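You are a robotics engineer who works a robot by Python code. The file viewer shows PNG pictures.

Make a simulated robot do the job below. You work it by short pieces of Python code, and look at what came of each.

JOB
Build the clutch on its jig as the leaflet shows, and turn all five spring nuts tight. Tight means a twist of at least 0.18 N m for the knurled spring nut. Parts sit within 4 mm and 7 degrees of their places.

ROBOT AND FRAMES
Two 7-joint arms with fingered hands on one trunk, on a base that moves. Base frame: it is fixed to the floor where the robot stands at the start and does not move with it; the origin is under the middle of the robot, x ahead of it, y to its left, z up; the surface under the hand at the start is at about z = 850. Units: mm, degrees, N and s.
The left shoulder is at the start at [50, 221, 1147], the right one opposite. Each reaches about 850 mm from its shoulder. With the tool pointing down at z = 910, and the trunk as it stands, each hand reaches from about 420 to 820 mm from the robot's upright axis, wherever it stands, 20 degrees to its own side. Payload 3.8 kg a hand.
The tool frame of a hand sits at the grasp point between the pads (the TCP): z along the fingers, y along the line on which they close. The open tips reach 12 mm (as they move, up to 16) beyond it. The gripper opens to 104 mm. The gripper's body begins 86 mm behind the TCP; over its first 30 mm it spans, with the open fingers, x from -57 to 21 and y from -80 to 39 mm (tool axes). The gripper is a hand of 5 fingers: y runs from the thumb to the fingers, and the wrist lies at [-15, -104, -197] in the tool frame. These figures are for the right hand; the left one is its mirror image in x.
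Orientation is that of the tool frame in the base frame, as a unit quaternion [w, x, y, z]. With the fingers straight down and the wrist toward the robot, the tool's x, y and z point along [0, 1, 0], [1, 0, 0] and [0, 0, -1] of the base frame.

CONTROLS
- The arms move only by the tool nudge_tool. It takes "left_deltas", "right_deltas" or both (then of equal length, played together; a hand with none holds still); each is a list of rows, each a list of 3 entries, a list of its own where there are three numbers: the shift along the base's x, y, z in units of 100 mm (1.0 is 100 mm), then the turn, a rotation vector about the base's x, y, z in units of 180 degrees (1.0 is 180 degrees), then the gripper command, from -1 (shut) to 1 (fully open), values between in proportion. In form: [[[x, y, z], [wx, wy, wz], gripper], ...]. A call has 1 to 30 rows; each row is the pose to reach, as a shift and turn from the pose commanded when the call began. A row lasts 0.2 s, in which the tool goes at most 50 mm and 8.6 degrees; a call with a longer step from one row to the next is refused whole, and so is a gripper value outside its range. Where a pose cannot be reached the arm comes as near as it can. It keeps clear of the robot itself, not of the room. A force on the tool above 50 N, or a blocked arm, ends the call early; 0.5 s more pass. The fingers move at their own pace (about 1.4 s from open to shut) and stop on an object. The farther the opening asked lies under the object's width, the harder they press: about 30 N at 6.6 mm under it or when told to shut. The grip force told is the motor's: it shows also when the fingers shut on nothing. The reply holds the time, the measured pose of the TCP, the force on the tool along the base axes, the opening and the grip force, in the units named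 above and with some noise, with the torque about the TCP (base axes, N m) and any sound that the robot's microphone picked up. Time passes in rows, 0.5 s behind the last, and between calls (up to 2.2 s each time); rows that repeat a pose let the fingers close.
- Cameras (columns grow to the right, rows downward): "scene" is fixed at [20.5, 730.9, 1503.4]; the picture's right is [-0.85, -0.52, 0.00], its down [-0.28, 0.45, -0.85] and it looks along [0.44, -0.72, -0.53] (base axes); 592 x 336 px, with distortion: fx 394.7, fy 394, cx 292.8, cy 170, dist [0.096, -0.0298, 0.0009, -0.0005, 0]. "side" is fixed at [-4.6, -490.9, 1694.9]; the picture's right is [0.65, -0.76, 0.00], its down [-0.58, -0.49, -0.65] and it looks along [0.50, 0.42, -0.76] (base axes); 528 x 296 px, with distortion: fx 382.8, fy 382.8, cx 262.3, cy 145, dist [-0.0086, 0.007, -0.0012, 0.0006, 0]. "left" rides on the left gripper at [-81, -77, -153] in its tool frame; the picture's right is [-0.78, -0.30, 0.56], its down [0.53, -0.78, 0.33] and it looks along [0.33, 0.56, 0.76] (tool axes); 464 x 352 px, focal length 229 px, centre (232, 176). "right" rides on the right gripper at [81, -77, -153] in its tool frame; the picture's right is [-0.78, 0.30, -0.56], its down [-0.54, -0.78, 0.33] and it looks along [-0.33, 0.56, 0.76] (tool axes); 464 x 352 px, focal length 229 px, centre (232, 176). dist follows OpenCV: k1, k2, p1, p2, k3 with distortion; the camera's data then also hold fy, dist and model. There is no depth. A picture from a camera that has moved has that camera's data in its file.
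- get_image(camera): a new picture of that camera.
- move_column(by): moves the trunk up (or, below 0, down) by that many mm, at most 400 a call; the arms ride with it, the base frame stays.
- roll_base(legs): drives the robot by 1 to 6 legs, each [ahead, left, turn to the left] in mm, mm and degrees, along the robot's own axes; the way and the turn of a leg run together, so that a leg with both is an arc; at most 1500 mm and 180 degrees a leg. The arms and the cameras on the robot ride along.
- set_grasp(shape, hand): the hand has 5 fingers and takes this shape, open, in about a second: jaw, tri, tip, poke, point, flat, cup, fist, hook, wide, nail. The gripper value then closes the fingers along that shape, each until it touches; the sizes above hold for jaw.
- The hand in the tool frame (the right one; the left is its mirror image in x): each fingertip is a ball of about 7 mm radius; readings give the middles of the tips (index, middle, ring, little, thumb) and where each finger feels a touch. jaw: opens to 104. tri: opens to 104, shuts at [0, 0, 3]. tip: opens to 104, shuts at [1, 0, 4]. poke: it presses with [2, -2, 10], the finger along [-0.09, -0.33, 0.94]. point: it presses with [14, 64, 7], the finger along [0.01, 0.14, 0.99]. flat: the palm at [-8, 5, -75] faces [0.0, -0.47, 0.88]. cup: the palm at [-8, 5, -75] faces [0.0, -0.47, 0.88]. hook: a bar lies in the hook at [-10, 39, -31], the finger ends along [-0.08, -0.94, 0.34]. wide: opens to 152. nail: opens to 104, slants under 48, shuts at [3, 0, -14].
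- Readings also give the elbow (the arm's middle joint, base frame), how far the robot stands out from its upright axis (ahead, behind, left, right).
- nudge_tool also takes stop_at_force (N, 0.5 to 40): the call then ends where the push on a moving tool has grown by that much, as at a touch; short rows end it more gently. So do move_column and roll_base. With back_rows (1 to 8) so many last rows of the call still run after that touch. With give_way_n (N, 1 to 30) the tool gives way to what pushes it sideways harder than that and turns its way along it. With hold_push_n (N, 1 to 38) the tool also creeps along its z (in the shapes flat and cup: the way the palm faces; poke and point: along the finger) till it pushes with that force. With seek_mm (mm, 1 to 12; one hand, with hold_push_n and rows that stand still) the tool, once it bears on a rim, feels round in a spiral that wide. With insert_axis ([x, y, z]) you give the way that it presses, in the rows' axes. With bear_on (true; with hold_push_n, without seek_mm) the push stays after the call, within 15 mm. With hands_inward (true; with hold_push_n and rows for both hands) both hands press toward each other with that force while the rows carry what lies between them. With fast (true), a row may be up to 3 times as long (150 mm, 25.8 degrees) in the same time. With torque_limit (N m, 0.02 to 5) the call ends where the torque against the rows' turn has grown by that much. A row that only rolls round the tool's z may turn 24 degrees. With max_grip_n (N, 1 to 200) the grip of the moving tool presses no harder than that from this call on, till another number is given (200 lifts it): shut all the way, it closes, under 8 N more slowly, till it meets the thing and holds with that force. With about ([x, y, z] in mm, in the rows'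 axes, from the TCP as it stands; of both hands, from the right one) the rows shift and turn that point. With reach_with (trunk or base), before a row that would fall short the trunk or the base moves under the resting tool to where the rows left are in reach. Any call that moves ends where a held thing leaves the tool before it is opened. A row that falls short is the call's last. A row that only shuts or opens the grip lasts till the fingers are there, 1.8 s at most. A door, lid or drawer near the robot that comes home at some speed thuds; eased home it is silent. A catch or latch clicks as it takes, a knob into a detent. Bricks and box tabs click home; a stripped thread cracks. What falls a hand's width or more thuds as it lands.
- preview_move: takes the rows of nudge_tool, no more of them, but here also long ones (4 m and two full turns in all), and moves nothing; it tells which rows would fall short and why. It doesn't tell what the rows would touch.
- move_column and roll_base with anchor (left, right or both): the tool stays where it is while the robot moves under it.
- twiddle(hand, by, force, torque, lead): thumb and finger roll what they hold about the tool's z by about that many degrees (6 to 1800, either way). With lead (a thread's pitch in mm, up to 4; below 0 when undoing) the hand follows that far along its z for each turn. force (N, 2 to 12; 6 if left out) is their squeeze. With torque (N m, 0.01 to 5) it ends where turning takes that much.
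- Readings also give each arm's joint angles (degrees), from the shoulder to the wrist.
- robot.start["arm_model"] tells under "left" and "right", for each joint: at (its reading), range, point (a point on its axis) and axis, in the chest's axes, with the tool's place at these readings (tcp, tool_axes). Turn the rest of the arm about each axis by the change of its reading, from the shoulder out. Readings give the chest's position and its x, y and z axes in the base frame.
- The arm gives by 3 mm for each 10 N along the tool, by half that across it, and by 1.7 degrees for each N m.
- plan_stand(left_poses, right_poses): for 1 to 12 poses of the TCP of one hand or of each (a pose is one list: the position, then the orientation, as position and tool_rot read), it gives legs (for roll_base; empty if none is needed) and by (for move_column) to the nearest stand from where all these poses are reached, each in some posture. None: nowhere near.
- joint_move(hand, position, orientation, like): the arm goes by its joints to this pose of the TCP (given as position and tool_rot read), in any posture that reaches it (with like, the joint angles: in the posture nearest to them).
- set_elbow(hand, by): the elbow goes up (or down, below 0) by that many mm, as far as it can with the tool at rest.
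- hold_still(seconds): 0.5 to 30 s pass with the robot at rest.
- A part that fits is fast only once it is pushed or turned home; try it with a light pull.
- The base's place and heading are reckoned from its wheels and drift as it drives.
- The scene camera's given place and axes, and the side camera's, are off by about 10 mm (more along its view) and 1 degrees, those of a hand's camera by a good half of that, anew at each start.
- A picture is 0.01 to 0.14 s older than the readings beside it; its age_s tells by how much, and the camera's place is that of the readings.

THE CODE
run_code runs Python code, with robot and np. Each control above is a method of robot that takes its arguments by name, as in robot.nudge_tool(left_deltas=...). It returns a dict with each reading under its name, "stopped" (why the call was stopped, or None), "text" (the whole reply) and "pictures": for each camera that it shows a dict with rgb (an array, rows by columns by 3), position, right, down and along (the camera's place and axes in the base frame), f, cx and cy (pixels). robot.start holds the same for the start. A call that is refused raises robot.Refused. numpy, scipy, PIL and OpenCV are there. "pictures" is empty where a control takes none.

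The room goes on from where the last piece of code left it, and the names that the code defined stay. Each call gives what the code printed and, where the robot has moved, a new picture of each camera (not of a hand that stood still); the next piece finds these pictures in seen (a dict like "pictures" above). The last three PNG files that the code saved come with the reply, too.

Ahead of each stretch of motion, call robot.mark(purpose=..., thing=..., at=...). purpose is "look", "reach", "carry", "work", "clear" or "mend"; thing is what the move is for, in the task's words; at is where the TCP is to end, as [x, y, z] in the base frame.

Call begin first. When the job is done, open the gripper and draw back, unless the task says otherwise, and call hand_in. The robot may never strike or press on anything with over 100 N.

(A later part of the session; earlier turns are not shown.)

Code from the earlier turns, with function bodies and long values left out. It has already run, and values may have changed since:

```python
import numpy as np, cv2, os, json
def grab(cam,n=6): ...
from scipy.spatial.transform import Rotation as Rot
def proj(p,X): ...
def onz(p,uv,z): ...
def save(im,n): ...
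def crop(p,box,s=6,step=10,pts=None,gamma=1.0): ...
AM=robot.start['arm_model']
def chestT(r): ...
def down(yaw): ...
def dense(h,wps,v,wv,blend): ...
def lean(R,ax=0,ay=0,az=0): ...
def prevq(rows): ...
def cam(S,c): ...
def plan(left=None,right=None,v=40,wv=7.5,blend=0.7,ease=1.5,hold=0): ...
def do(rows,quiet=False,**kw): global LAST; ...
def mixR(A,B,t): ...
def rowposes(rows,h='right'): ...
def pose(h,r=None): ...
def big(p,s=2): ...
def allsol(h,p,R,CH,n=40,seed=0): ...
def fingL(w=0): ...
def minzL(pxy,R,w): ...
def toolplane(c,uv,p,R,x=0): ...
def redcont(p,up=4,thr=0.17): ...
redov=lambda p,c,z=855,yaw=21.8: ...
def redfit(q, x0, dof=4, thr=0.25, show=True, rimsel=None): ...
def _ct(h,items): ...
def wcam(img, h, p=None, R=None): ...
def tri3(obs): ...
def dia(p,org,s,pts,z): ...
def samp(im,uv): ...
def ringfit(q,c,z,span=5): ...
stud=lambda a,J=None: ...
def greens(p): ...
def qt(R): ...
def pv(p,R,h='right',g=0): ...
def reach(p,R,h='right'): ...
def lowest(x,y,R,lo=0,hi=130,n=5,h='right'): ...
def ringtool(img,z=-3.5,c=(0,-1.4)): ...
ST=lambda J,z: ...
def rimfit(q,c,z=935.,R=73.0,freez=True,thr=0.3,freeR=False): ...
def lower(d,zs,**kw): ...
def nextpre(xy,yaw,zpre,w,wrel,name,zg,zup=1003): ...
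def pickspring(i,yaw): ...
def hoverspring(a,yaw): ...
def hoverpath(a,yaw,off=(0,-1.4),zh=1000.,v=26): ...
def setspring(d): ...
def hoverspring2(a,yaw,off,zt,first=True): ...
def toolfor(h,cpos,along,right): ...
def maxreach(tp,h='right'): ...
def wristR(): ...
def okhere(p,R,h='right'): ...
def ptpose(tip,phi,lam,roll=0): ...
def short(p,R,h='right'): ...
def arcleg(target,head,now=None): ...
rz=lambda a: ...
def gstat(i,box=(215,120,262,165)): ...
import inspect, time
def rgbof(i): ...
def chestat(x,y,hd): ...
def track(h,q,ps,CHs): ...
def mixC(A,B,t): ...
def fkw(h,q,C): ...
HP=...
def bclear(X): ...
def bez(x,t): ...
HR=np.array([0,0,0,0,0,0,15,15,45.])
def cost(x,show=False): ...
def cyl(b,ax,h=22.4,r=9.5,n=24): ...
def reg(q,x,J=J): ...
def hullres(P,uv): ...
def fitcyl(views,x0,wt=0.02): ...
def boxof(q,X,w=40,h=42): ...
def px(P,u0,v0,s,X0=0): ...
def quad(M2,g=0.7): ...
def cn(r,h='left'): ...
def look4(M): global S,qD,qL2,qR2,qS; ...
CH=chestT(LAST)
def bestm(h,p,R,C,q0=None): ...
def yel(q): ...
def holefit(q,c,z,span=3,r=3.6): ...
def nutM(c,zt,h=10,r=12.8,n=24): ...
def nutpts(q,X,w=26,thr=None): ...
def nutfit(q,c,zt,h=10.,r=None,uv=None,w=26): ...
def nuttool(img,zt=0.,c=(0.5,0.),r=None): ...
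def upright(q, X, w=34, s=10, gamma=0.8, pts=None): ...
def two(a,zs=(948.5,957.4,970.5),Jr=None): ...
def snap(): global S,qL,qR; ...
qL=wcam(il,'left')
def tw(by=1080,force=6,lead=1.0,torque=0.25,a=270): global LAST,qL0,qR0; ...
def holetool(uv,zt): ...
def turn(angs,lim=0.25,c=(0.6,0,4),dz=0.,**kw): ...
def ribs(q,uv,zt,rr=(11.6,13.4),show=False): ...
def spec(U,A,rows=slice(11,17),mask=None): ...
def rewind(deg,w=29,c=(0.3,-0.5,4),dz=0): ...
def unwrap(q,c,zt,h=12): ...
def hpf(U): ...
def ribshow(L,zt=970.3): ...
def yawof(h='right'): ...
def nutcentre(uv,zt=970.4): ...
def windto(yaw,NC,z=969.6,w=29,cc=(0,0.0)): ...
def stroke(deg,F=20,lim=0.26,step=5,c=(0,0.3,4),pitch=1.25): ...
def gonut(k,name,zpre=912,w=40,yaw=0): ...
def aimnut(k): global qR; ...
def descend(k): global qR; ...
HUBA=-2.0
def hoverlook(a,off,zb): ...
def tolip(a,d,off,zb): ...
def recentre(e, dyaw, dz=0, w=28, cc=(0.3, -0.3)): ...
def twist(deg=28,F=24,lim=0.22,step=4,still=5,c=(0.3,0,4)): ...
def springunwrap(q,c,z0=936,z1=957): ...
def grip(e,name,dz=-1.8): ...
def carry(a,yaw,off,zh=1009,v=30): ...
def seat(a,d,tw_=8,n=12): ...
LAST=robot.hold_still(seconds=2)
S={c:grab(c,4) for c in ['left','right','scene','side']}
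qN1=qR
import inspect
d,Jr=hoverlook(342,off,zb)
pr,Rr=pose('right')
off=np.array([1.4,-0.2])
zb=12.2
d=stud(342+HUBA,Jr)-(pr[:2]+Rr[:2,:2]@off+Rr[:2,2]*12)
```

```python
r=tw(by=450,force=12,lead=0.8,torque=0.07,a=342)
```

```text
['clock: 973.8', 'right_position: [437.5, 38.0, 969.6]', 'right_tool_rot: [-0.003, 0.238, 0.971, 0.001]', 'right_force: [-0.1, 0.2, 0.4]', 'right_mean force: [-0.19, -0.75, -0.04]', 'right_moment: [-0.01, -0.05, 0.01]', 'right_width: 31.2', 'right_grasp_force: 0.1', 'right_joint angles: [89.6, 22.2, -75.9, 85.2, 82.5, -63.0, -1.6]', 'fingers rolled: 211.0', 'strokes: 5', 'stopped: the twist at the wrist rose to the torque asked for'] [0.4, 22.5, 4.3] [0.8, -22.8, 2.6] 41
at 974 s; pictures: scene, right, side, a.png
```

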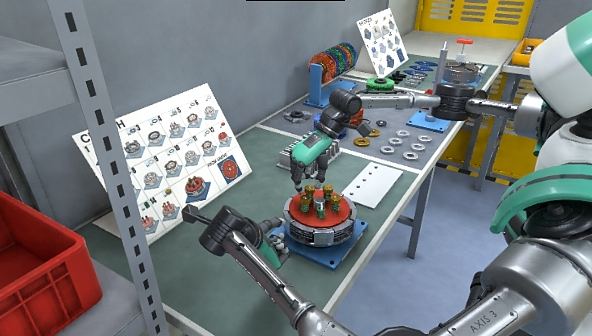

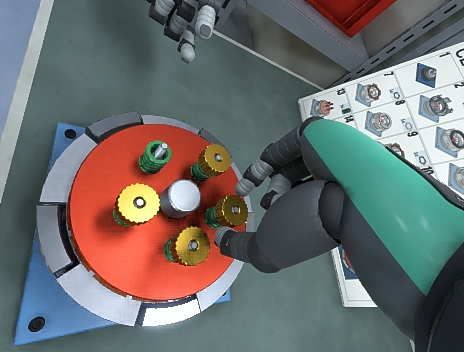

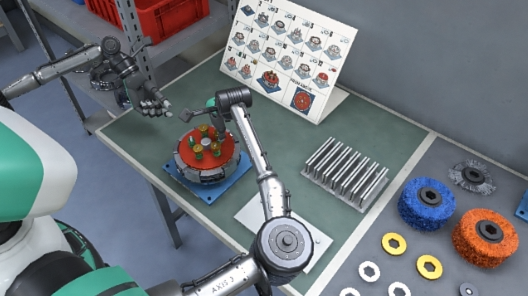

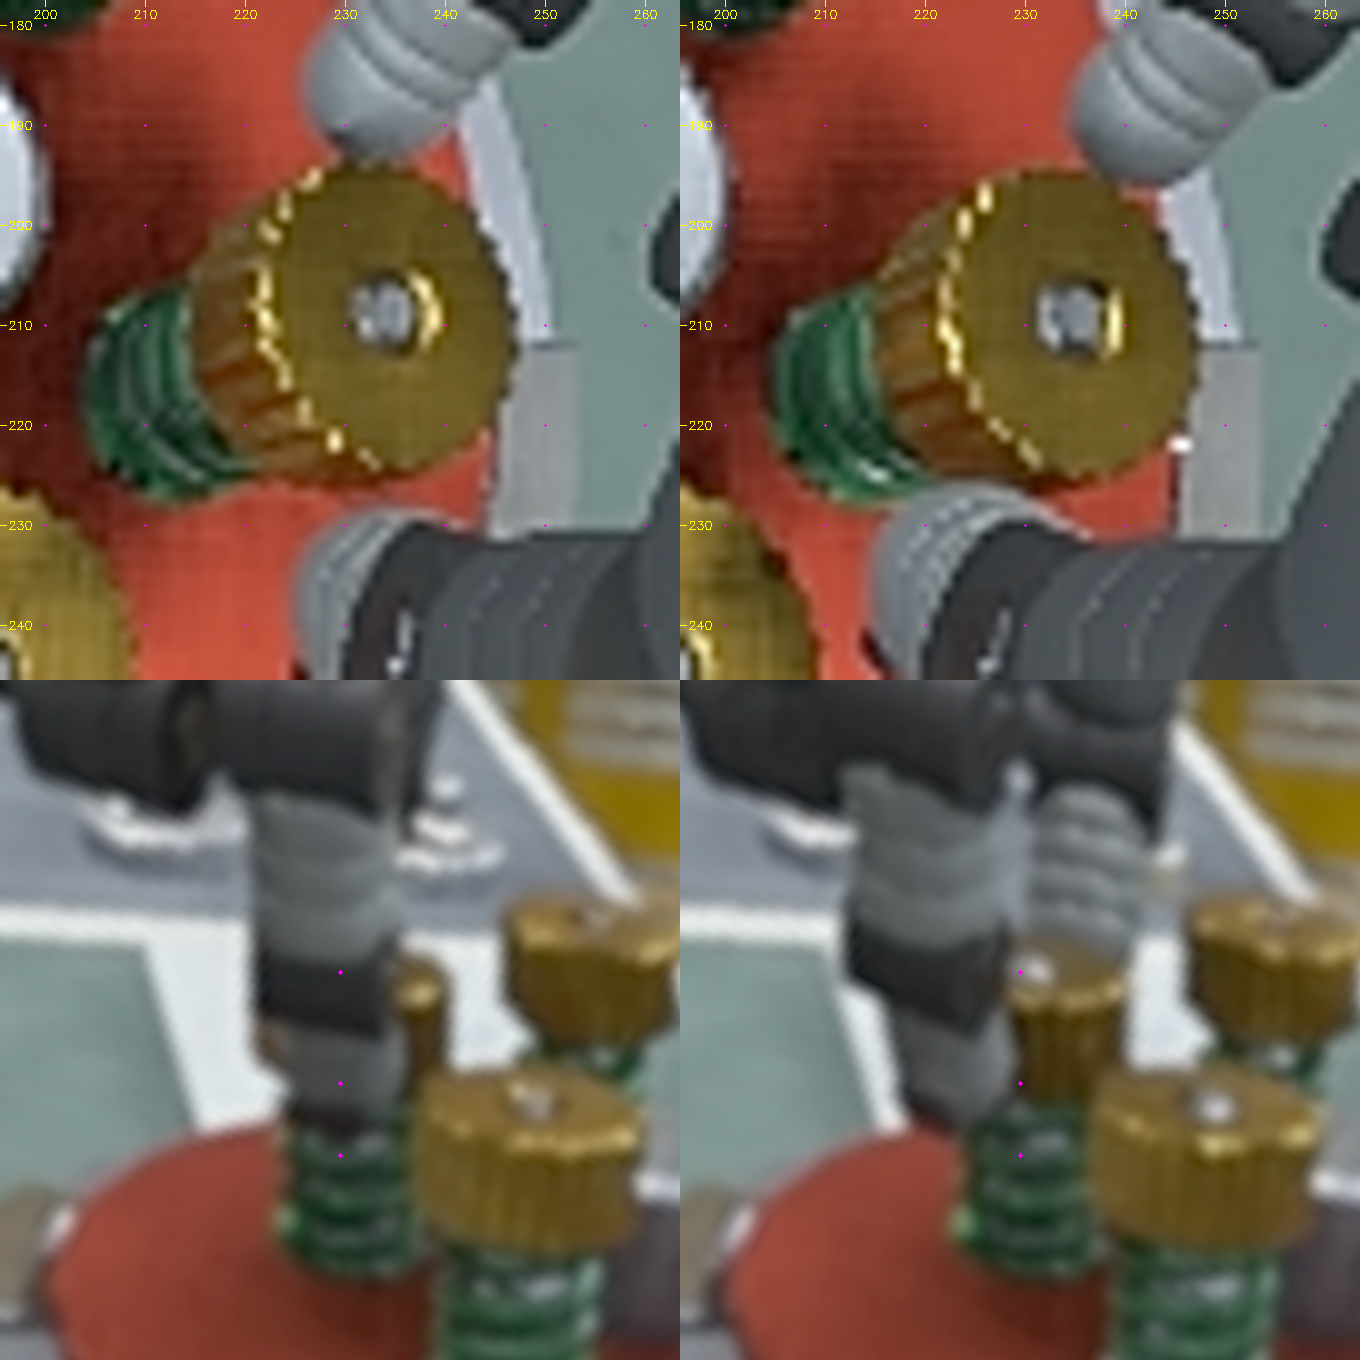

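```python
SS={c:grab(c,12) for c in ['scene','side']}
qs=cam(SS,'scene'); qd=cam(SS,'side')
RAY=np.array([np.ravel(onz(qN1,[(13.8,301.2)],z)) for z in (6,50,100,150,200,250,300,350)]); print(np.round(RAY))
print(np.round(proj(qs,RAY))); print(np.round(proj(qd,RAY))); print(np.round(proj(qL,RAY)))
a=crop(qs,(420,200,592,336),5,20,pts=proj(qs,RAY),gamma=0.7)
b=crop(qN1,(0,240,100,352),6,20,gamma=0.7)
H=max(a.shape[0],b.shape[0]); pad=lambda i:np.pad(i,((0,H-i.shape[0]),(0,0),(0,0)))
save(np.hstack([pad(a),pad(b)]),'a.png'); save(cv2.resize(qN1['rgb'],None,fx=2.5,fy=2.5,interpolation=cv2.INTER_CUBIC),'b.png')
```

```text
[[ 102. -100.    6.]
 [ 108. -101.   50.]
 [ 115. -101.  100.]
 [ 122. -102.  150.]
 [ 129. -103.  200.]
 [ 136. -103.  250.]
 [ 143. -104.  300.]
 [ 150. -104.  350.]]
[[407. 428.]
 [407. 420.]
 [407. 410.]
 [407. 400.]
 [407. 390.]
 [407. 379.]
 [407. 369.]
 [407. 357.]]
[[206. 362.]
 [206. 358.]
 [206. 353.]
 [206. 349.]
 [206. 344.]
 [206. 338.]
 [206. 333.]
 [206. 327.]]
[[179. 100.]
 [180. 104.]
 [182. 109.]
 [184. 114.]
 [186. 119.]
 [189. 125.]
 [191. 131.]
 [194. 138.]]
at 974 s; pictures: a.png, b.png
```

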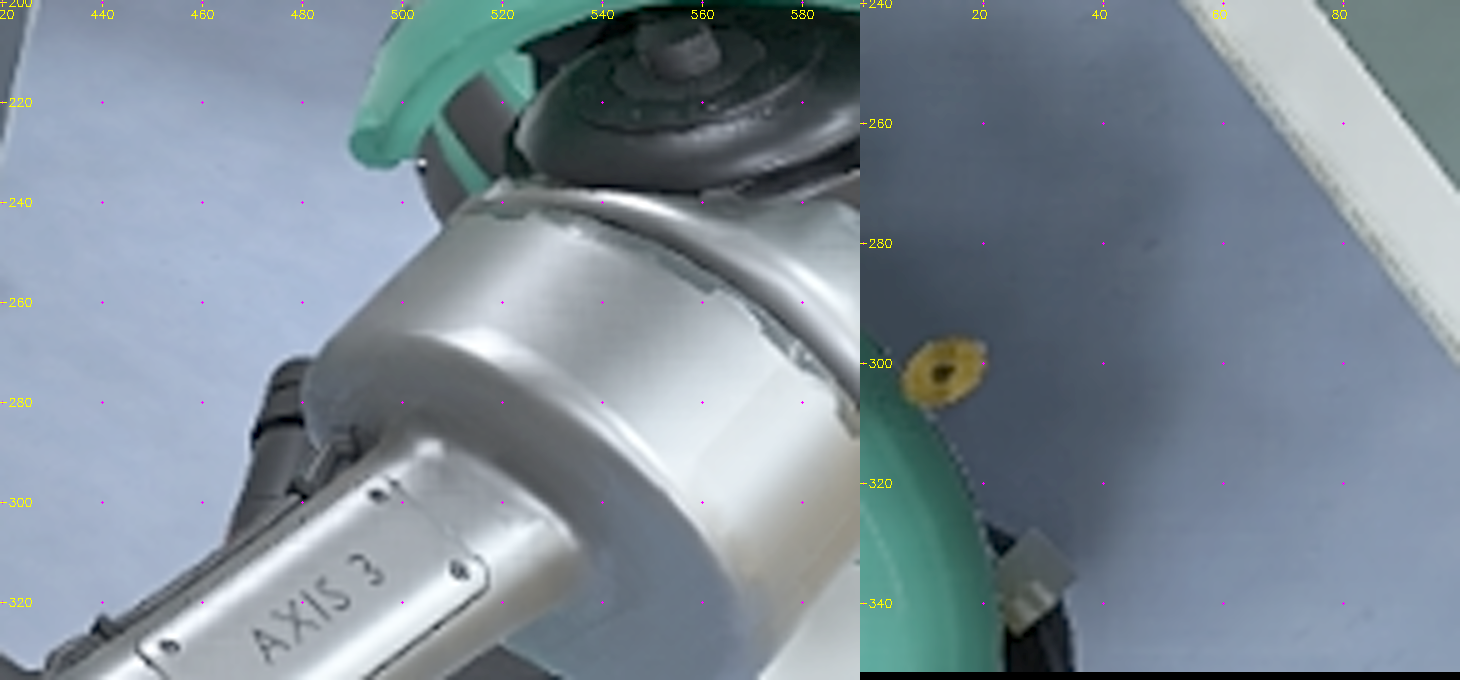

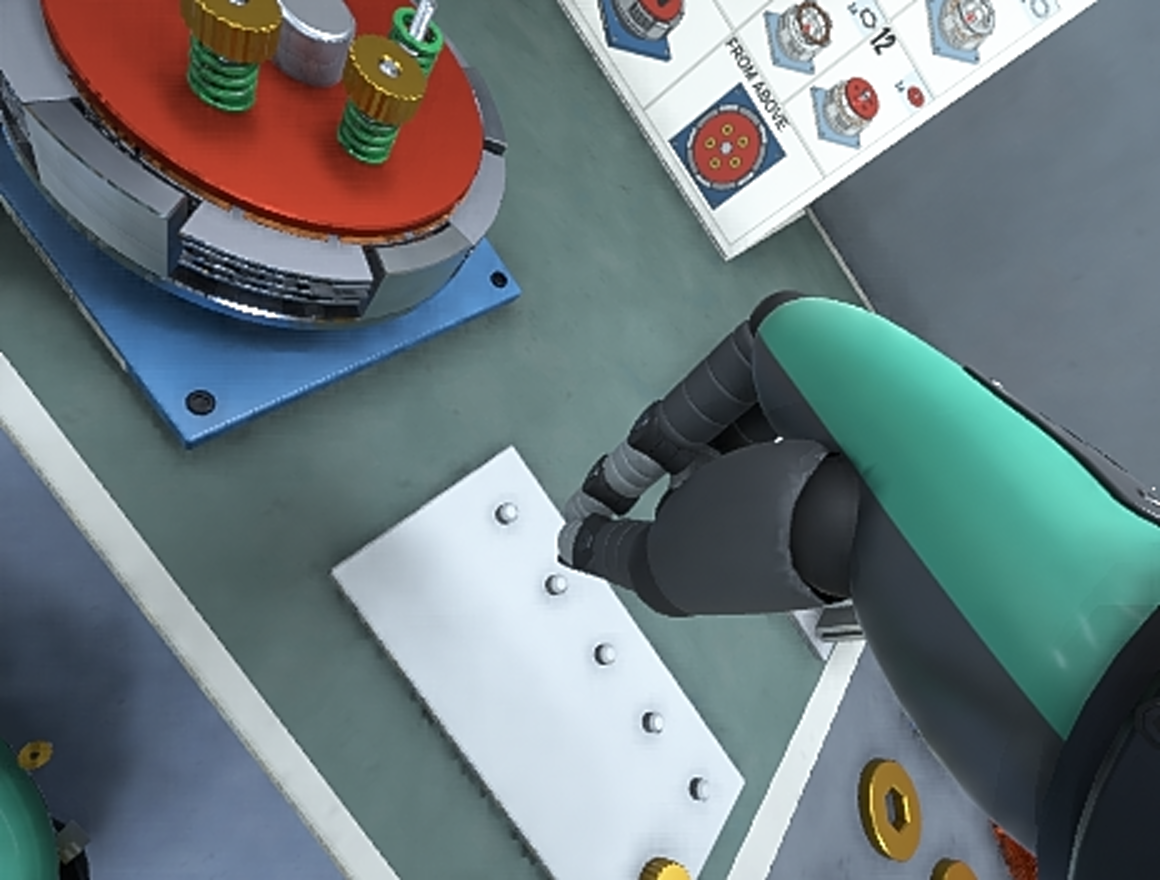

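```python
gl=grab('left',12); qL=wcam(gl,'left')
a=crop(qL,(140,70,240,170),8,20,pts=proj(qL,RAY),gamma=0.7)
b=cv2.resize(qL['rgb'],None,fx=2.2,fy=2.2,interpolation=cv2.INTER_CUBIC)
H=max(a.shape[0],b.shape[0]); pad=lambda i:np.pad(i,((0,H-i.shape[0]),(0,0),(0,0)))
save(np.hstack([pad(a),pad(b)]),'a.png')
```

```text
at 974 s; pictures: a.png
```

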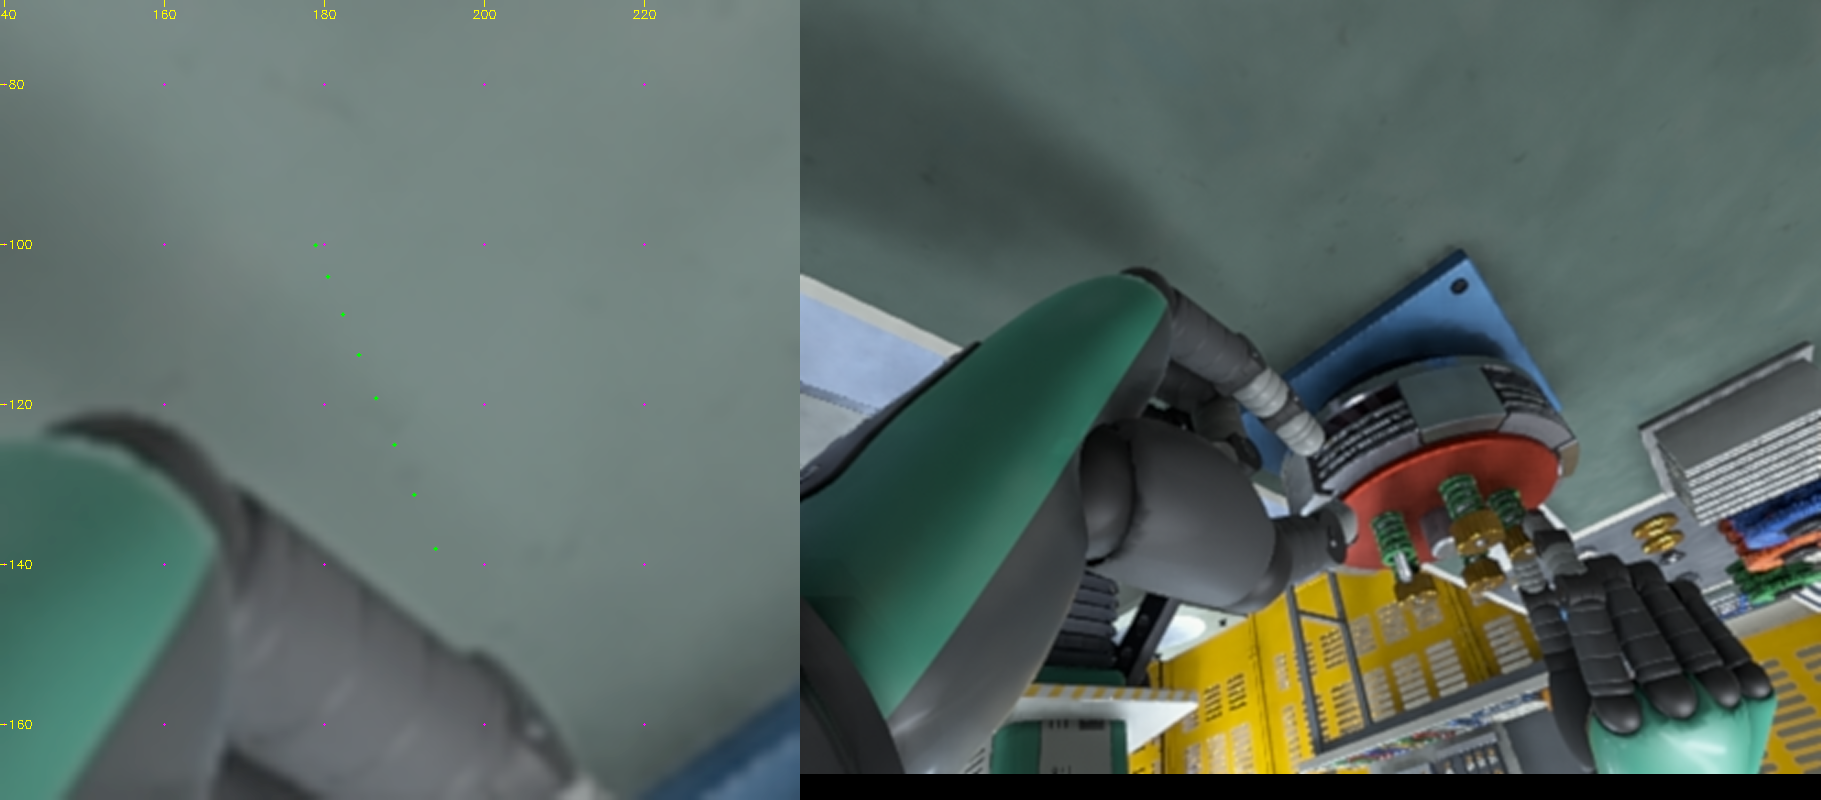

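```python
def q4(R):
    x,y,z,w=Rot.from_matrix(R).as_quat(); return [float(w),float(x),float(y),float(z)]
for p in ([143,-104,312],[136,-103,262],[129,-103,212],[150,-104,362]):
    for yaw in (0,45,90,135):
        try:
            r=robot.plan_stand(right_poses=[[*map(float,p),*q4(down(yaw))]])
            print(p,yaw,r['text'][:200].replace('\n',' | '))
        except Exception as e: print(p,yaw,'ERR',str(e)[:200])
```

```text
[143, -104, 312] 0 legs: [[-75.0, 0.0, 0.0]] | by: -200.0
[143, -104, 312] 45 legs: [[-75.0, 0.0, 0.0]] | by: -200.0
[143, -104, 312] 90 legs: [] | by: -200.0
[143, -104, 312] 135 legs: [] | by: -200.0
[136, -103, 262] 0 legs: [[-75.0, 0.0, 0.0]] | by: -200.0
[136, -103, 262] 45 legs: [[-75.0, 0.0, 0.0]] | by: -200.0
[136, -103, 262] 90 legs: [[-75.0, 0.0, 0.0]] | by: -200.0
[136, -103, 262] 135 legs: [[0.0, 150.0, 0.0]] | by: -200.0
[129, -103, 212] 0 legs: [[-75.0, 75.0, 0.0]] | by: -200.0
[129, -103, 212] 45 legs: [[-75.0, 75.0, 0.0]] | by: -200.0
[129, -103, 212] 90 legs: [[-75.0, 0.0, 0.0], [0.0, 0.0, 15.0]] | by: -200.0
[129, -103, 212] 135 legs: [[75.0, 225.0, 0.0]] | by: -200.0
[150, -104, 362] 0 legs: [[-75.0, 75.0, 0.0]] | by: -100.0
[150, -104, 362] 45 legs: [[0.0, 75.0, 0.0]] | by: -100.0
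[150, -104, 362] 90 legs: [] | by: -200.0
[150, -104, 362] 135 legs: [] | by: -200.0
at 974 s; pictures: scene, side
```

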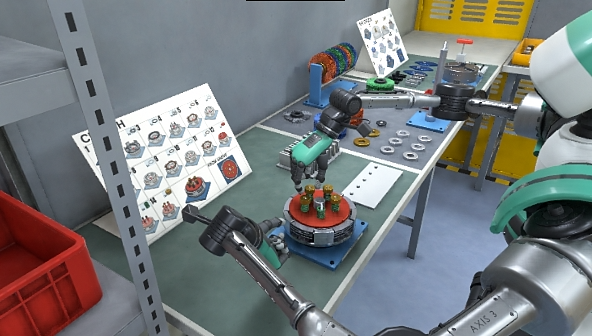

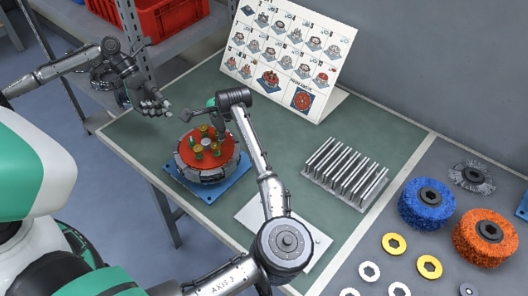

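```python
pr,Rr=pose('right'); Rv=down(85); pv_=np.array([275,-265,1000.])
qq=wcam(S['right'],'right',pv_,Rv); print(np.round(qq['position']),np.round(proj(qq,RAY)))
rows=plan(right=[([pr[0],pr[1],992],Rr,None,14),([pr[0]-12,pr[1]-30,1012],mixR(Rr,Rv,0.1),None,30),([370,-120,1015],mixR(Rr,Rv,0.5),34),(pv_,Rv,34)],v=40,wv=7.5,blend=0.8,ease=1.5,hold=0)
prevq(rows)
robot.mark(purpose='mend',thing='fallen spring nut',at=[143,-104,312])
r=do(rows,max_grip_n=200)
gN4=grab('right',10); qN4=wcam(gN4,'right')
RAY=np.array([np.ravel(onz(qN1,[(13.8,301.2)],z)) for z in (6,50,100,150,200,250,300,350,400)])
uv=proj(qN4,RAY); c=uv.mean(0).astype(int)
save(crop(qN4,(max(0,c[0]-60),max(0,c[1]-60),c[0]+60,min(352,c[1]+60)),9,10,pts=uv,gamma=0.8),'a.png')
```

```text
[ 191. -336. 1147.] [[ 79. 206.]
 [ 81. 204.]
 [ 83. 202.]
 [ 86. 200.]
 [ 89. 198.]
 [ 92. 196.]
 [ 95. 193.]
 [ 99. 190.]]
[13] ['every row is in reach']
t 976.9 stopped: None
  right [ 274.4 -265.3  999.7] z [ 0. -0. -1.] y [ 0.09  1.   -0.  ] F [0.9, 0.1, 0.2] M [0.01, 0.03, 0.03] w 34.0 gf 0.1 q [ 76  84 -58 120 121 -75 -51]
  > right joints allow a turn about the tool's z of: [60.0, -140.0]
at 977 s; pictures: scene, right, side, a.png
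```

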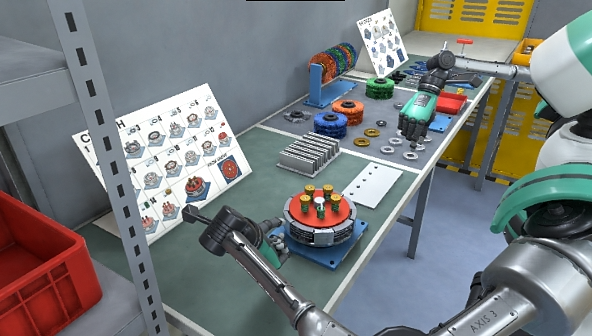

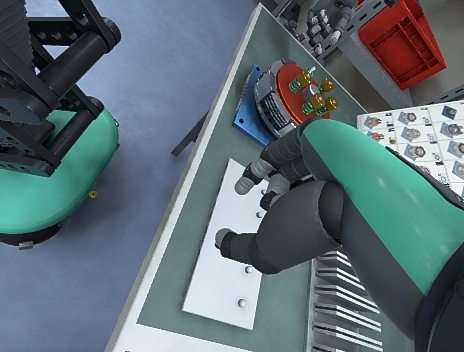

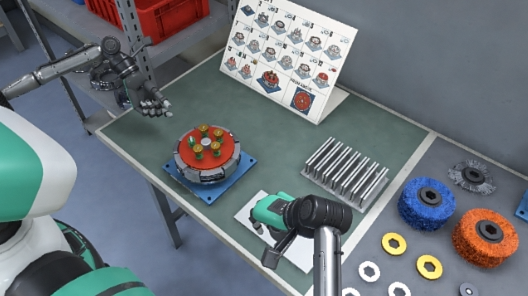

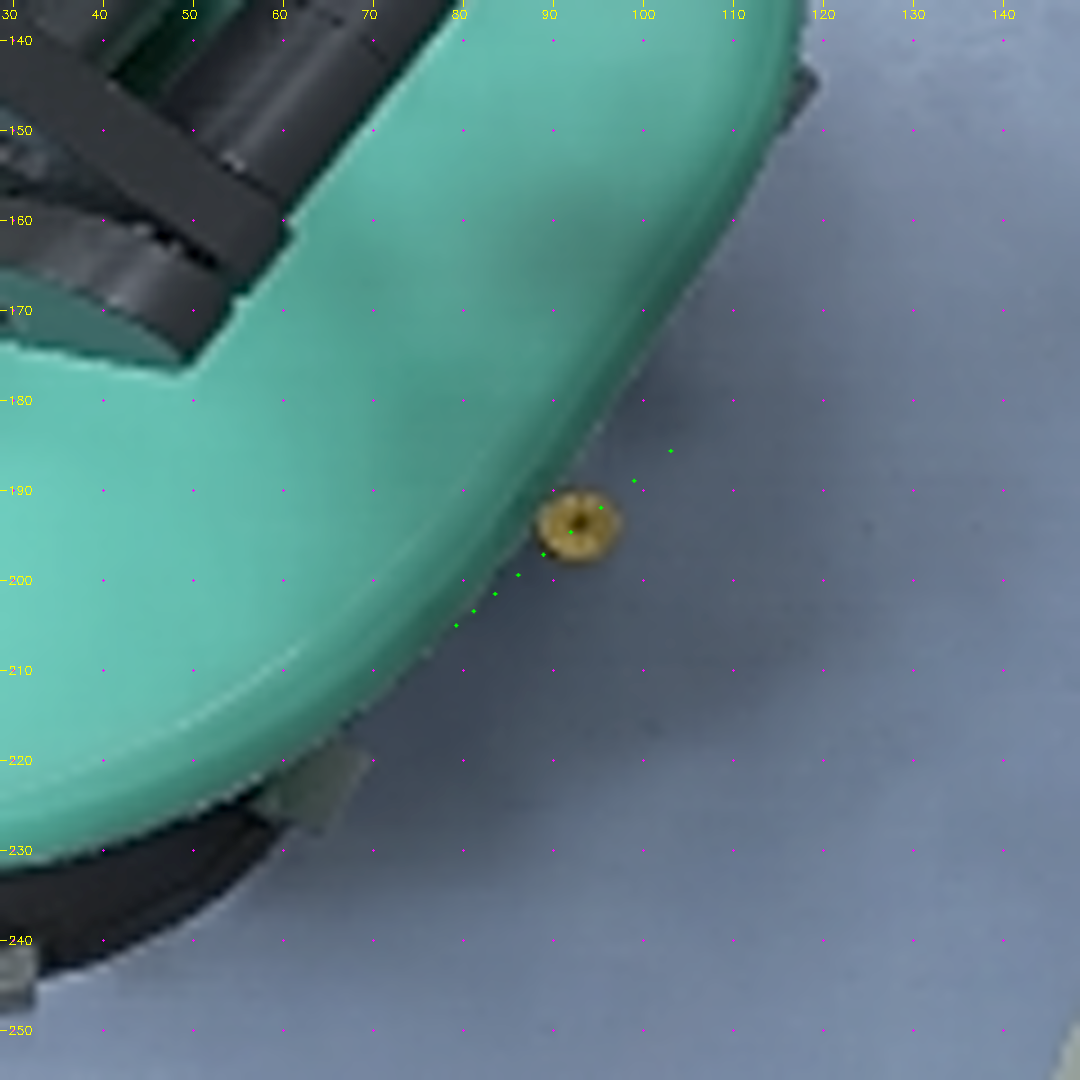

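```python
FN,res=tri3([(qN1,[(13.8,301.2)]),(qN4,[(93.0,193.5)])]); print(FN,res)
for yaw in (60,75,90,105,120,135,150,180,-90):
    out=[]
    for dz in (-4,6,20):
        r=robot.plan_stand(right_poses=[[float(FN[0]),float(FN[1]),float(FN[2]+dz),*q4(down(yaw))]]); out.append(r['text'][:70].replace('\n',' '))
    print(yaw,out)
```

```text
[ 138.75 -103.35  268.75] [[-0.1, 0.0], [0.1, 0.0]]
60 ['legs: [[-75.0, 0.0, 0.0]] by: -200.0', 'legs: [[-75.0, 0.0, 0.0]] by: -200.0', 'legs: [] by: -200.0']
75 ['legs: [[-75.0, 0.0, 0.0]] by: -200.0', 'legs: [[-75.0, 0.0, 0.0]] by: -200.0', 'legs: [] by: -200.0']
90 ['legs: [[-75.0, 0.0, 0.0]] by: -200.0', 'legs: [[-75.0, 0.0, 0.0]] by: -200.0', 'legs: [] by: -200.0']
105 ['legs: [[-75.0, 0.0, 0.0]] by: -200.0', 'legs: [[-75.0, 0.0, 0.0]] by: -200.0', 'legs: [] by: -200.0']
120 ['legs: [[0.0, 150.0, 0.0]] by: -200.0', 'legs: [[-75.0, 75.0, 0.0]] by: -200.0', 'legs: [] by: -200.0']
135 ['legs: [[0.0, 150.0, 0.0]] by: -200.0', 'legs: [[0.0, 150.0, 0.0]] by: -200.0', 'legs: [] by: -200.0']
150 ['legs: [[0.0, 150.0, 0.0]] by: -200.0', 'legs: [[0.0, 150.0, 0.0]] by: -200.0', 'legs: [] by: -200.0']
180 ['legs: [[0.0, 150.0, 0.0]] by: -200.0', 'legs: [[0.0, 150.0, 0.0]] by: -200.0', 'legs: [] by: -200.0']
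-90 ['legs: [[0.0, 150.0, 0.0]] by: -200.0', 'legs: [[-75.0, 75.0, 0.0]] by: -200.0', 'legs: [[-75.0, 75.0, 0.0]] by: -200.0']
at 977 s; pictures: scene, side
```

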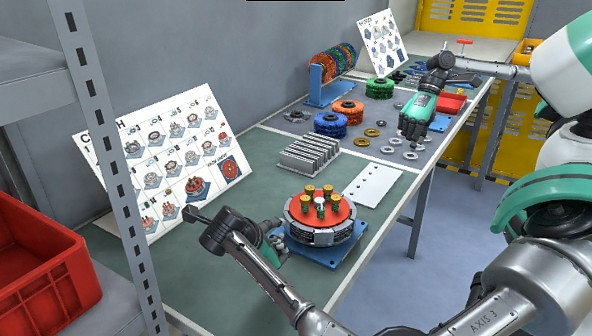

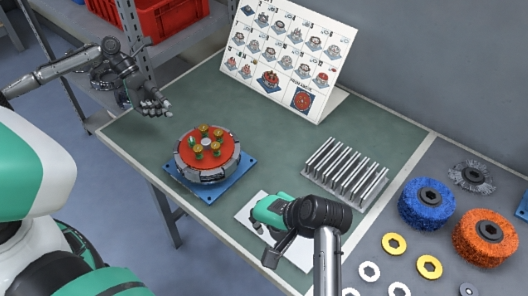

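```python
def okstand(p,R):
    r=robot.plan_stand(right_poses=[[*map(float,p),*q4(R)]]); return r['text'].startswith('legs: []'),r['text'][-8:]
def minz(xy,R,lo=150,hi=330,tol=1):
    if not okstand([*xy,hi],R)[0]: return None
    if okstand([*xy,lo],R)[0]: return -lo
    while hi-lo>tol:
        m=(lo+hi)/2
        if okstand([*xy,m],R)[0]: hi=m
        else: lo=m
    return round(hi,1)
t0=time.time()
ax0=np.array([-103,-21.8]); u=(FN[:2]-ax0)/np.linalg.norm(FN[:2]-ax0)
for rr in (230,255,280,300,320,340,360):
    print(rr,minz(ax0+u*rr,down(105)),round(time.time()-t0))
```

```text
230 275.9 2
255 276.6 4
280 276.6 6
300 275.9 8
320 245.6 10
340 254.8 12
360 264.6 15
at 977 s; pictures: scene, side
```

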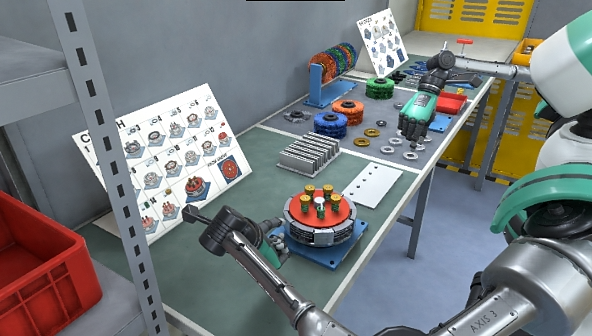

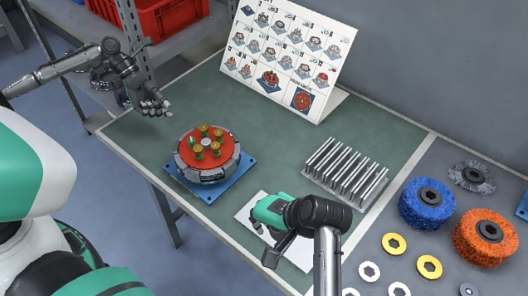

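```python
for ax,ay in ((20,0),(-20,0),(35,0),(-35,0),(0,20),(0,-20)):
    R=lean(down(105),ax=ax,ay=ay)
    tips=np.array(LAST['right_fingertips']); low=-(tips@R.T)[:,2].min()+7
    m=minz(FN[:2],R,lo=230,hi=340)
    print(ax,ay,np.round(R[:,2],2),'minz',m,'lowest now',round(low,1),None if m is None else round(m-low,1))
print(LAST['right_fingertips'])
```

```text
20 0 [ 0.09 -0.33 -0.94] minz 284.1 lowest now 19.0 265.1
-20 0 [-0.09  0.33 -0.94] minz 285.0 lowest now 18.4 266.6
35 0 [ 0.15 -0.55 -0.82] minz 288.4 lowest now 24.0 264.4
-35 0 [-0.15  0.55 -0.82] minz 290.2 lowest now 23.6 266.6
0 20 [-0.33 -0.09 -0.94] minz 277.3 lowest now 11.0 266.3
0 -20 [ 0.33  0.09 -0.94] minz None lowest now 10.7 None
[[-0.4, 23.7, 4.1], [-8.5, -4.8, -47.5], [-24.9, -7.1, -56.1], [-36.5, -8.1, -62.0], [0.5, -24.2, 3.3]]
at 977 s; pictures: scene, side
```

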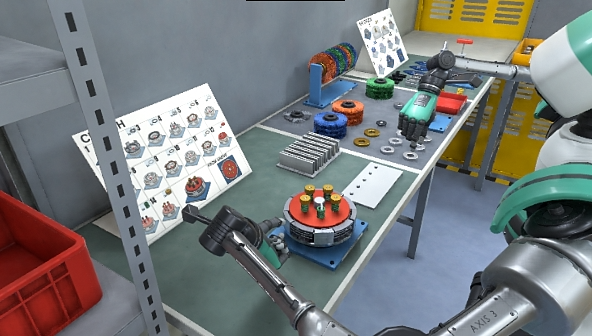

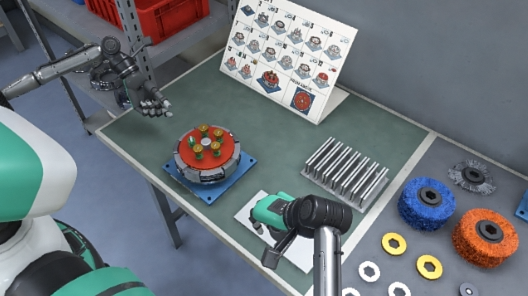

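```python
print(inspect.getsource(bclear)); print(np.round(HP),HR); print(np.array(AM['right']['range']).tolist())
print(np.round(CH,3)); print(np.round(chestT(LAST),3)); print(np.round(chestT(robot.start),3))
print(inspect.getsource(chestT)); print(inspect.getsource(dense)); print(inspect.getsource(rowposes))
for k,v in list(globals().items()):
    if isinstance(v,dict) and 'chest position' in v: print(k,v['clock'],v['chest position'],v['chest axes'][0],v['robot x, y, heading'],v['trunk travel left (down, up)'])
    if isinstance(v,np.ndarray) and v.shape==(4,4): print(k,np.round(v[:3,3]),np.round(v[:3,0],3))
print(LAST['right_joint angles'],LAST['left_joint angles'])
```

```text
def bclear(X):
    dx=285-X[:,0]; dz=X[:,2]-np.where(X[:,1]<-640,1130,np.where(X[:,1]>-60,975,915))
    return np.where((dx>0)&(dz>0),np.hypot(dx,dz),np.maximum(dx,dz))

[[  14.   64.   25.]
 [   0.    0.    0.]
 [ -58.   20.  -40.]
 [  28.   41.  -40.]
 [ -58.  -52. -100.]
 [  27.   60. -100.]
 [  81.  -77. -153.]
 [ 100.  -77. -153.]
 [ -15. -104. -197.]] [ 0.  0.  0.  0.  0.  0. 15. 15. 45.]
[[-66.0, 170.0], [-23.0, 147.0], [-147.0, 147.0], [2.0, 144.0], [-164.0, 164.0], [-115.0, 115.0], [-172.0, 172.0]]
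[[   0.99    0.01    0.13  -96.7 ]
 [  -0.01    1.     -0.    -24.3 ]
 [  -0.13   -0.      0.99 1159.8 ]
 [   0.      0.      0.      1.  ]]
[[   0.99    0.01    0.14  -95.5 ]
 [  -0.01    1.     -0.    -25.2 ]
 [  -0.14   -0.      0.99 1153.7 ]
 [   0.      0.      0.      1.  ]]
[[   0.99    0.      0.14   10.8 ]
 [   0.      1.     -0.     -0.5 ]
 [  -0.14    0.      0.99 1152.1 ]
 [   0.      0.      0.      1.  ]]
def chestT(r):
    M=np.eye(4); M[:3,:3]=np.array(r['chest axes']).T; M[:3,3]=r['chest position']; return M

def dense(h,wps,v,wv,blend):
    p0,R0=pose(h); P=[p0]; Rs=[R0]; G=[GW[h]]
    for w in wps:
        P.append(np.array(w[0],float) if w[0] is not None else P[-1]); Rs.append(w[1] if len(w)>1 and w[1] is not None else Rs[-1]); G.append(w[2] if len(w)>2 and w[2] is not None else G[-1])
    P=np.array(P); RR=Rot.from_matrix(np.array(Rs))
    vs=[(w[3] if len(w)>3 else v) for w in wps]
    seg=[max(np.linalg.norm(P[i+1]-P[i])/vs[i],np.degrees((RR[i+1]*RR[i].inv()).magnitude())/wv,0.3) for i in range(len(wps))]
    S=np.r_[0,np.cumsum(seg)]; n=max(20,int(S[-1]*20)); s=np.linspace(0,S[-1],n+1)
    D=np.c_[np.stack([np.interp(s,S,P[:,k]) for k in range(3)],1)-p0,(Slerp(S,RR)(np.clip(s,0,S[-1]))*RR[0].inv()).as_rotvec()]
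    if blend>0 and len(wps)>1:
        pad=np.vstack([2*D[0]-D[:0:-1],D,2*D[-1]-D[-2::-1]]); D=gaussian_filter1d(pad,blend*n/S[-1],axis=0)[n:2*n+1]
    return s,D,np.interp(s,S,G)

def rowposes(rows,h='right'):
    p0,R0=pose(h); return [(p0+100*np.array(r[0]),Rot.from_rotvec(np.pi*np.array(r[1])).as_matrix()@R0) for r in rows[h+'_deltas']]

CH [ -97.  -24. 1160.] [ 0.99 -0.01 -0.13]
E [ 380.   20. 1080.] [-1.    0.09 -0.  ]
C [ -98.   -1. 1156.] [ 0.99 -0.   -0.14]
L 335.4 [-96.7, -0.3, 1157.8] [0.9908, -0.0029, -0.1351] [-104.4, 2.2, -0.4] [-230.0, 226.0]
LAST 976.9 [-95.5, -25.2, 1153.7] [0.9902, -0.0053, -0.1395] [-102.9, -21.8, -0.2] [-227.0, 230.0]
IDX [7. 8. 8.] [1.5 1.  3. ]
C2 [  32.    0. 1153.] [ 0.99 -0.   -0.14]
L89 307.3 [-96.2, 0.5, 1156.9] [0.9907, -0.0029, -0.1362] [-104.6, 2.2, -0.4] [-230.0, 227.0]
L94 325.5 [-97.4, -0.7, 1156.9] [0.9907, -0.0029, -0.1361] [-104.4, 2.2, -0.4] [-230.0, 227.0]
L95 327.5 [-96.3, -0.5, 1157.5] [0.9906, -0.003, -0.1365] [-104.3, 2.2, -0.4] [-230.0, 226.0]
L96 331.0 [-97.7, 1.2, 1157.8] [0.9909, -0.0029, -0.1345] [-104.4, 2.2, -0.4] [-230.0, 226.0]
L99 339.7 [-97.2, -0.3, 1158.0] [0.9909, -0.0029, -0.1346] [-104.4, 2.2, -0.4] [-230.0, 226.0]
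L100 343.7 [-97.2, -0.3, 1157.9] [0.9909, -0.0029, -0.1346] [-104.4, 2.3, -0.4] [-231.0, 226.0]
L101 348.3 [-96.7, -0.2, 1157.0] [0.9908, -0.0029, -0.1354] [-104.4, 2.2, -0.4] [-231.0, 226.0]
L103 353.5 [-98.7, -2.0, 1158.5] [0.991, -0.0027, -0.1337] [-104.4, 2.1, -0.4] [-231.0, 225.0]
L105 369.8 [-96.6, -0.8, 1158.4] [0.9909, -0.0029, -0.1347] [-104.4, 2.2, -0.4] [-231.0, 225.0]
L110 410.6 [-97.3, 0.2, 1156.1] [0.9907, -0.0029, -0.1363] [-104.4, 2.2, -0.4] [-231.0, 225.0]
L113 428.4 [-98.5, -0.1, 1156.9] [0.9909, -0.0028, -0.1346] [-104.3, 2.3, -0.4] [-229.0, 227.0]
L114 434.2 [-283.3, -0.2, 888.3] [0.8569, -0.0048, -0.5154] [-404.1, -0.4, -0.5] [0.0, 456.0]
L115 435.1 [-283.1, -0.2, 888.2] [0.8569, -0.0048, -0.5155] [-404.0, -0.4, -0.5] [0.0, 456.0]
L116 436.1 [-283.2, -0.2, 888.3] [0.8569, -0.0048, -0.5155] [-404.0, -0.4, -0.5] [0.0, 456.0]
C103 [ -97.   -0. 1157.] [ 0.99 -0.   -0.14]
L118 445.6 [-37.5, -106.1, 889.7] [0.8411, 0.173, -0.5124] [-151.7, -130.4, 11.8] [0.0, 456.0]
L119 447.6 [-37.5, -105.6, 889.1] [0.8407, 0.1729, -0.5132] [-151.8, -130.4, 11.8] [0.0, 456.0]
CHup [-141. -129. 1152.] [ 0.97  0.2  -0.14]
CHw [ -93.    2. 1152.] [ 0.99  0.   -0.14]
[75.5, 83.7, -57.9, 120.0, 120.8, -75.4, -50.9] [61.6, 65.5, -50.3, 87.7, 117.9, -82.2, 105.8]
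at 977 s; pictures: none, as the robot has not moved
```

```python
CW=chestT(LAST)
def chestlow(by,base=(-102.9,-21.8)):
    t=by/227.; pitch=np.radians(8+23*t**0.85); M=np.eye(4); M[:3,:3]=Rot.from_euler('z',-0.3,degrees=True).as_matrix()@Rot.from_euler('y',pitch).as_matrix()
    M[:3,3]=[base[0]+7.4+113.4*t**0.8,-25.2,1153.7-265.4*t]; return M
for by in (150,200,227):
    C_=chestlow(by); print('by',by,'shoulder',np.round(fkw('right',LAST['right_joint angles'],C_)[2][1]))
    for yaw in (45,60,75,90,105,120,135):
        s=[o for o in allsol('right',[*FN[:2],270],down(yaw),C_,n=24) if o[1][5]<0 and o[1][2]<40]
        if s: print('  ',yaw,[(round(o[0]),np.round(o[1]).astype(int).tolist(),np.round(o[2][3]).astype(int).tolist()) for o in s[:2]])
        else: print('  ',yaw,None)
```

```text
by 150 shoulder [  21. -246.  962.]
   45 [(58, [14, 35, -67, 84, -42, -19, 64], [-11, -393, 710]), (49, [-1, 26, -43, 84, -10, -12, 13], [-74, -357, 707])]
   60 [(61, [29, 39, -84, 83, -34, -14, 59], [45, -408, 718]), (61, [22, 38, -75, 83, -21, -12, 39], [20, -404, 714])]
   75 [(62, [28, 39, -78, 82, 37, -9, -26], [43, -406, 717]), (62, [28, 39, -78, 82, 37, -9, -26], [42, -406, 717])]
   90 [(56, [40, 38, -91, 80, 73, -12, -63], [86, -404, 723]), (55, [41, 38, -92, 80, 72, -12, -62], [90, -404, 724])]
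   105 [(42, [8, 19, -32, 77, 55, -53, -103], [-33, -325, 685]), (30, [3, 7, -17, 77, 44, -61, -111], [-59, -275, 681])]
   120 [(46, [18, 23, -46, 74, 60, -56, -107], [12, -342, 685]), (41, [55, 32, -106, 74, 99, -26, -98], [147, -375, 731])]
   135 [(49, [51, 29, -98, 71, 90, -41, -107], [140, -361, 720]), (47, [28, 24, -59, 71, 64, -59, -112], [54, -344, 687])]
by 200 shoulder [  41. -246.  901.]
   45 [(43, [17, 45, -70, 101, -36, -28, 59], [4, -432, 676]), (43, [-7, 30, -38, 101, -8, -19, 7], [-95, -377, 676])]
   60 [(43, [24, 47, -75, 101, -18, -20, 37], [30, -441, 682]), (43, [-1, 35, -41, 101, 20, -21, -24], [-66, -398, 673])]
   75 [(44, [11, 42, -53, 100, 37, -23, -40], [-16, -423, 673]), (44, [18, 45, -62, 100, 30, -20, -27], [10, -434, 677])]
   90 [(45, [21, 44, -61, 99, 52, -28, -58], [22, -429, 672]), (45, [25, 45, -67, 99, 52, -26, -54], [36, -434, 675])]
   105 [(48, [29, 43, -67, 96, 62, -36, -74], [52, -426, 669]), (48, [4, 25, -31, 96, 50, -57, -93], [-50, -355, 644])]
   120 [(50, [16, 31, -45, 94, 56, -59, -96], [4, -381, 643]), (50, [54, 42, -96, 94, 75, -33, -79], [138, -422, 687])]
   135 [(53, [52, 39, -91, 91, 75, -46, -92], [138, -407, 675]), (52, [28, 34, -59, 91, 60, -63, -100], [54, -387, 644])]
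by 227 shoulder [  51. -246.  868.]
   45 [(34, [18, 49, -71, 110, -34, -32, 58], [11, -448, 658]), (34, [-10, 33, -36, 110, -9, -22, 8], [-100, -389, 660])]
   60 [(34, [-5, 37, -38, 110, 17, -24, -22], [-75, -406, 657]), (34, [24, 51, -74, 110, -18, -24, 36], [34, -457, 664])]
   75 [(35, [13, 48, -57, 109, 27, -24, -26], [0, -445, 658]), (35, [-3, 36, -35, 109, 38, -33, -53], [-67, -403, 649])]
   90 [(37, [14, 45, -52, 107, 47, -34, -57], [3, -437, 650]), (37, [37, 52, -81, 107, 40, -23, -34], [77, -458, 667])]
   105 [(39, [30, 48, -67, 105, 57, -38, -67], [56, -444, 651]), (39, [2, 28, -30, 105, 48, -59, -88], [-55, -369, 624])]
   120 [(41, [42, 46, -79, 103, 65, -43, -77], [99, -438, 651]), (41, [16, 35, -45, 103, 54, -61, -90], [4, -398, 621])]
   135 [(44, [52, 43, -87, 100, 70, -50, -87], [134, -425, 650]), (44, [29, 38, -58, 100, 59, -65, -95], [56, -405, 621])]
at 977 s; pictures: none, as the robot has not moved
```

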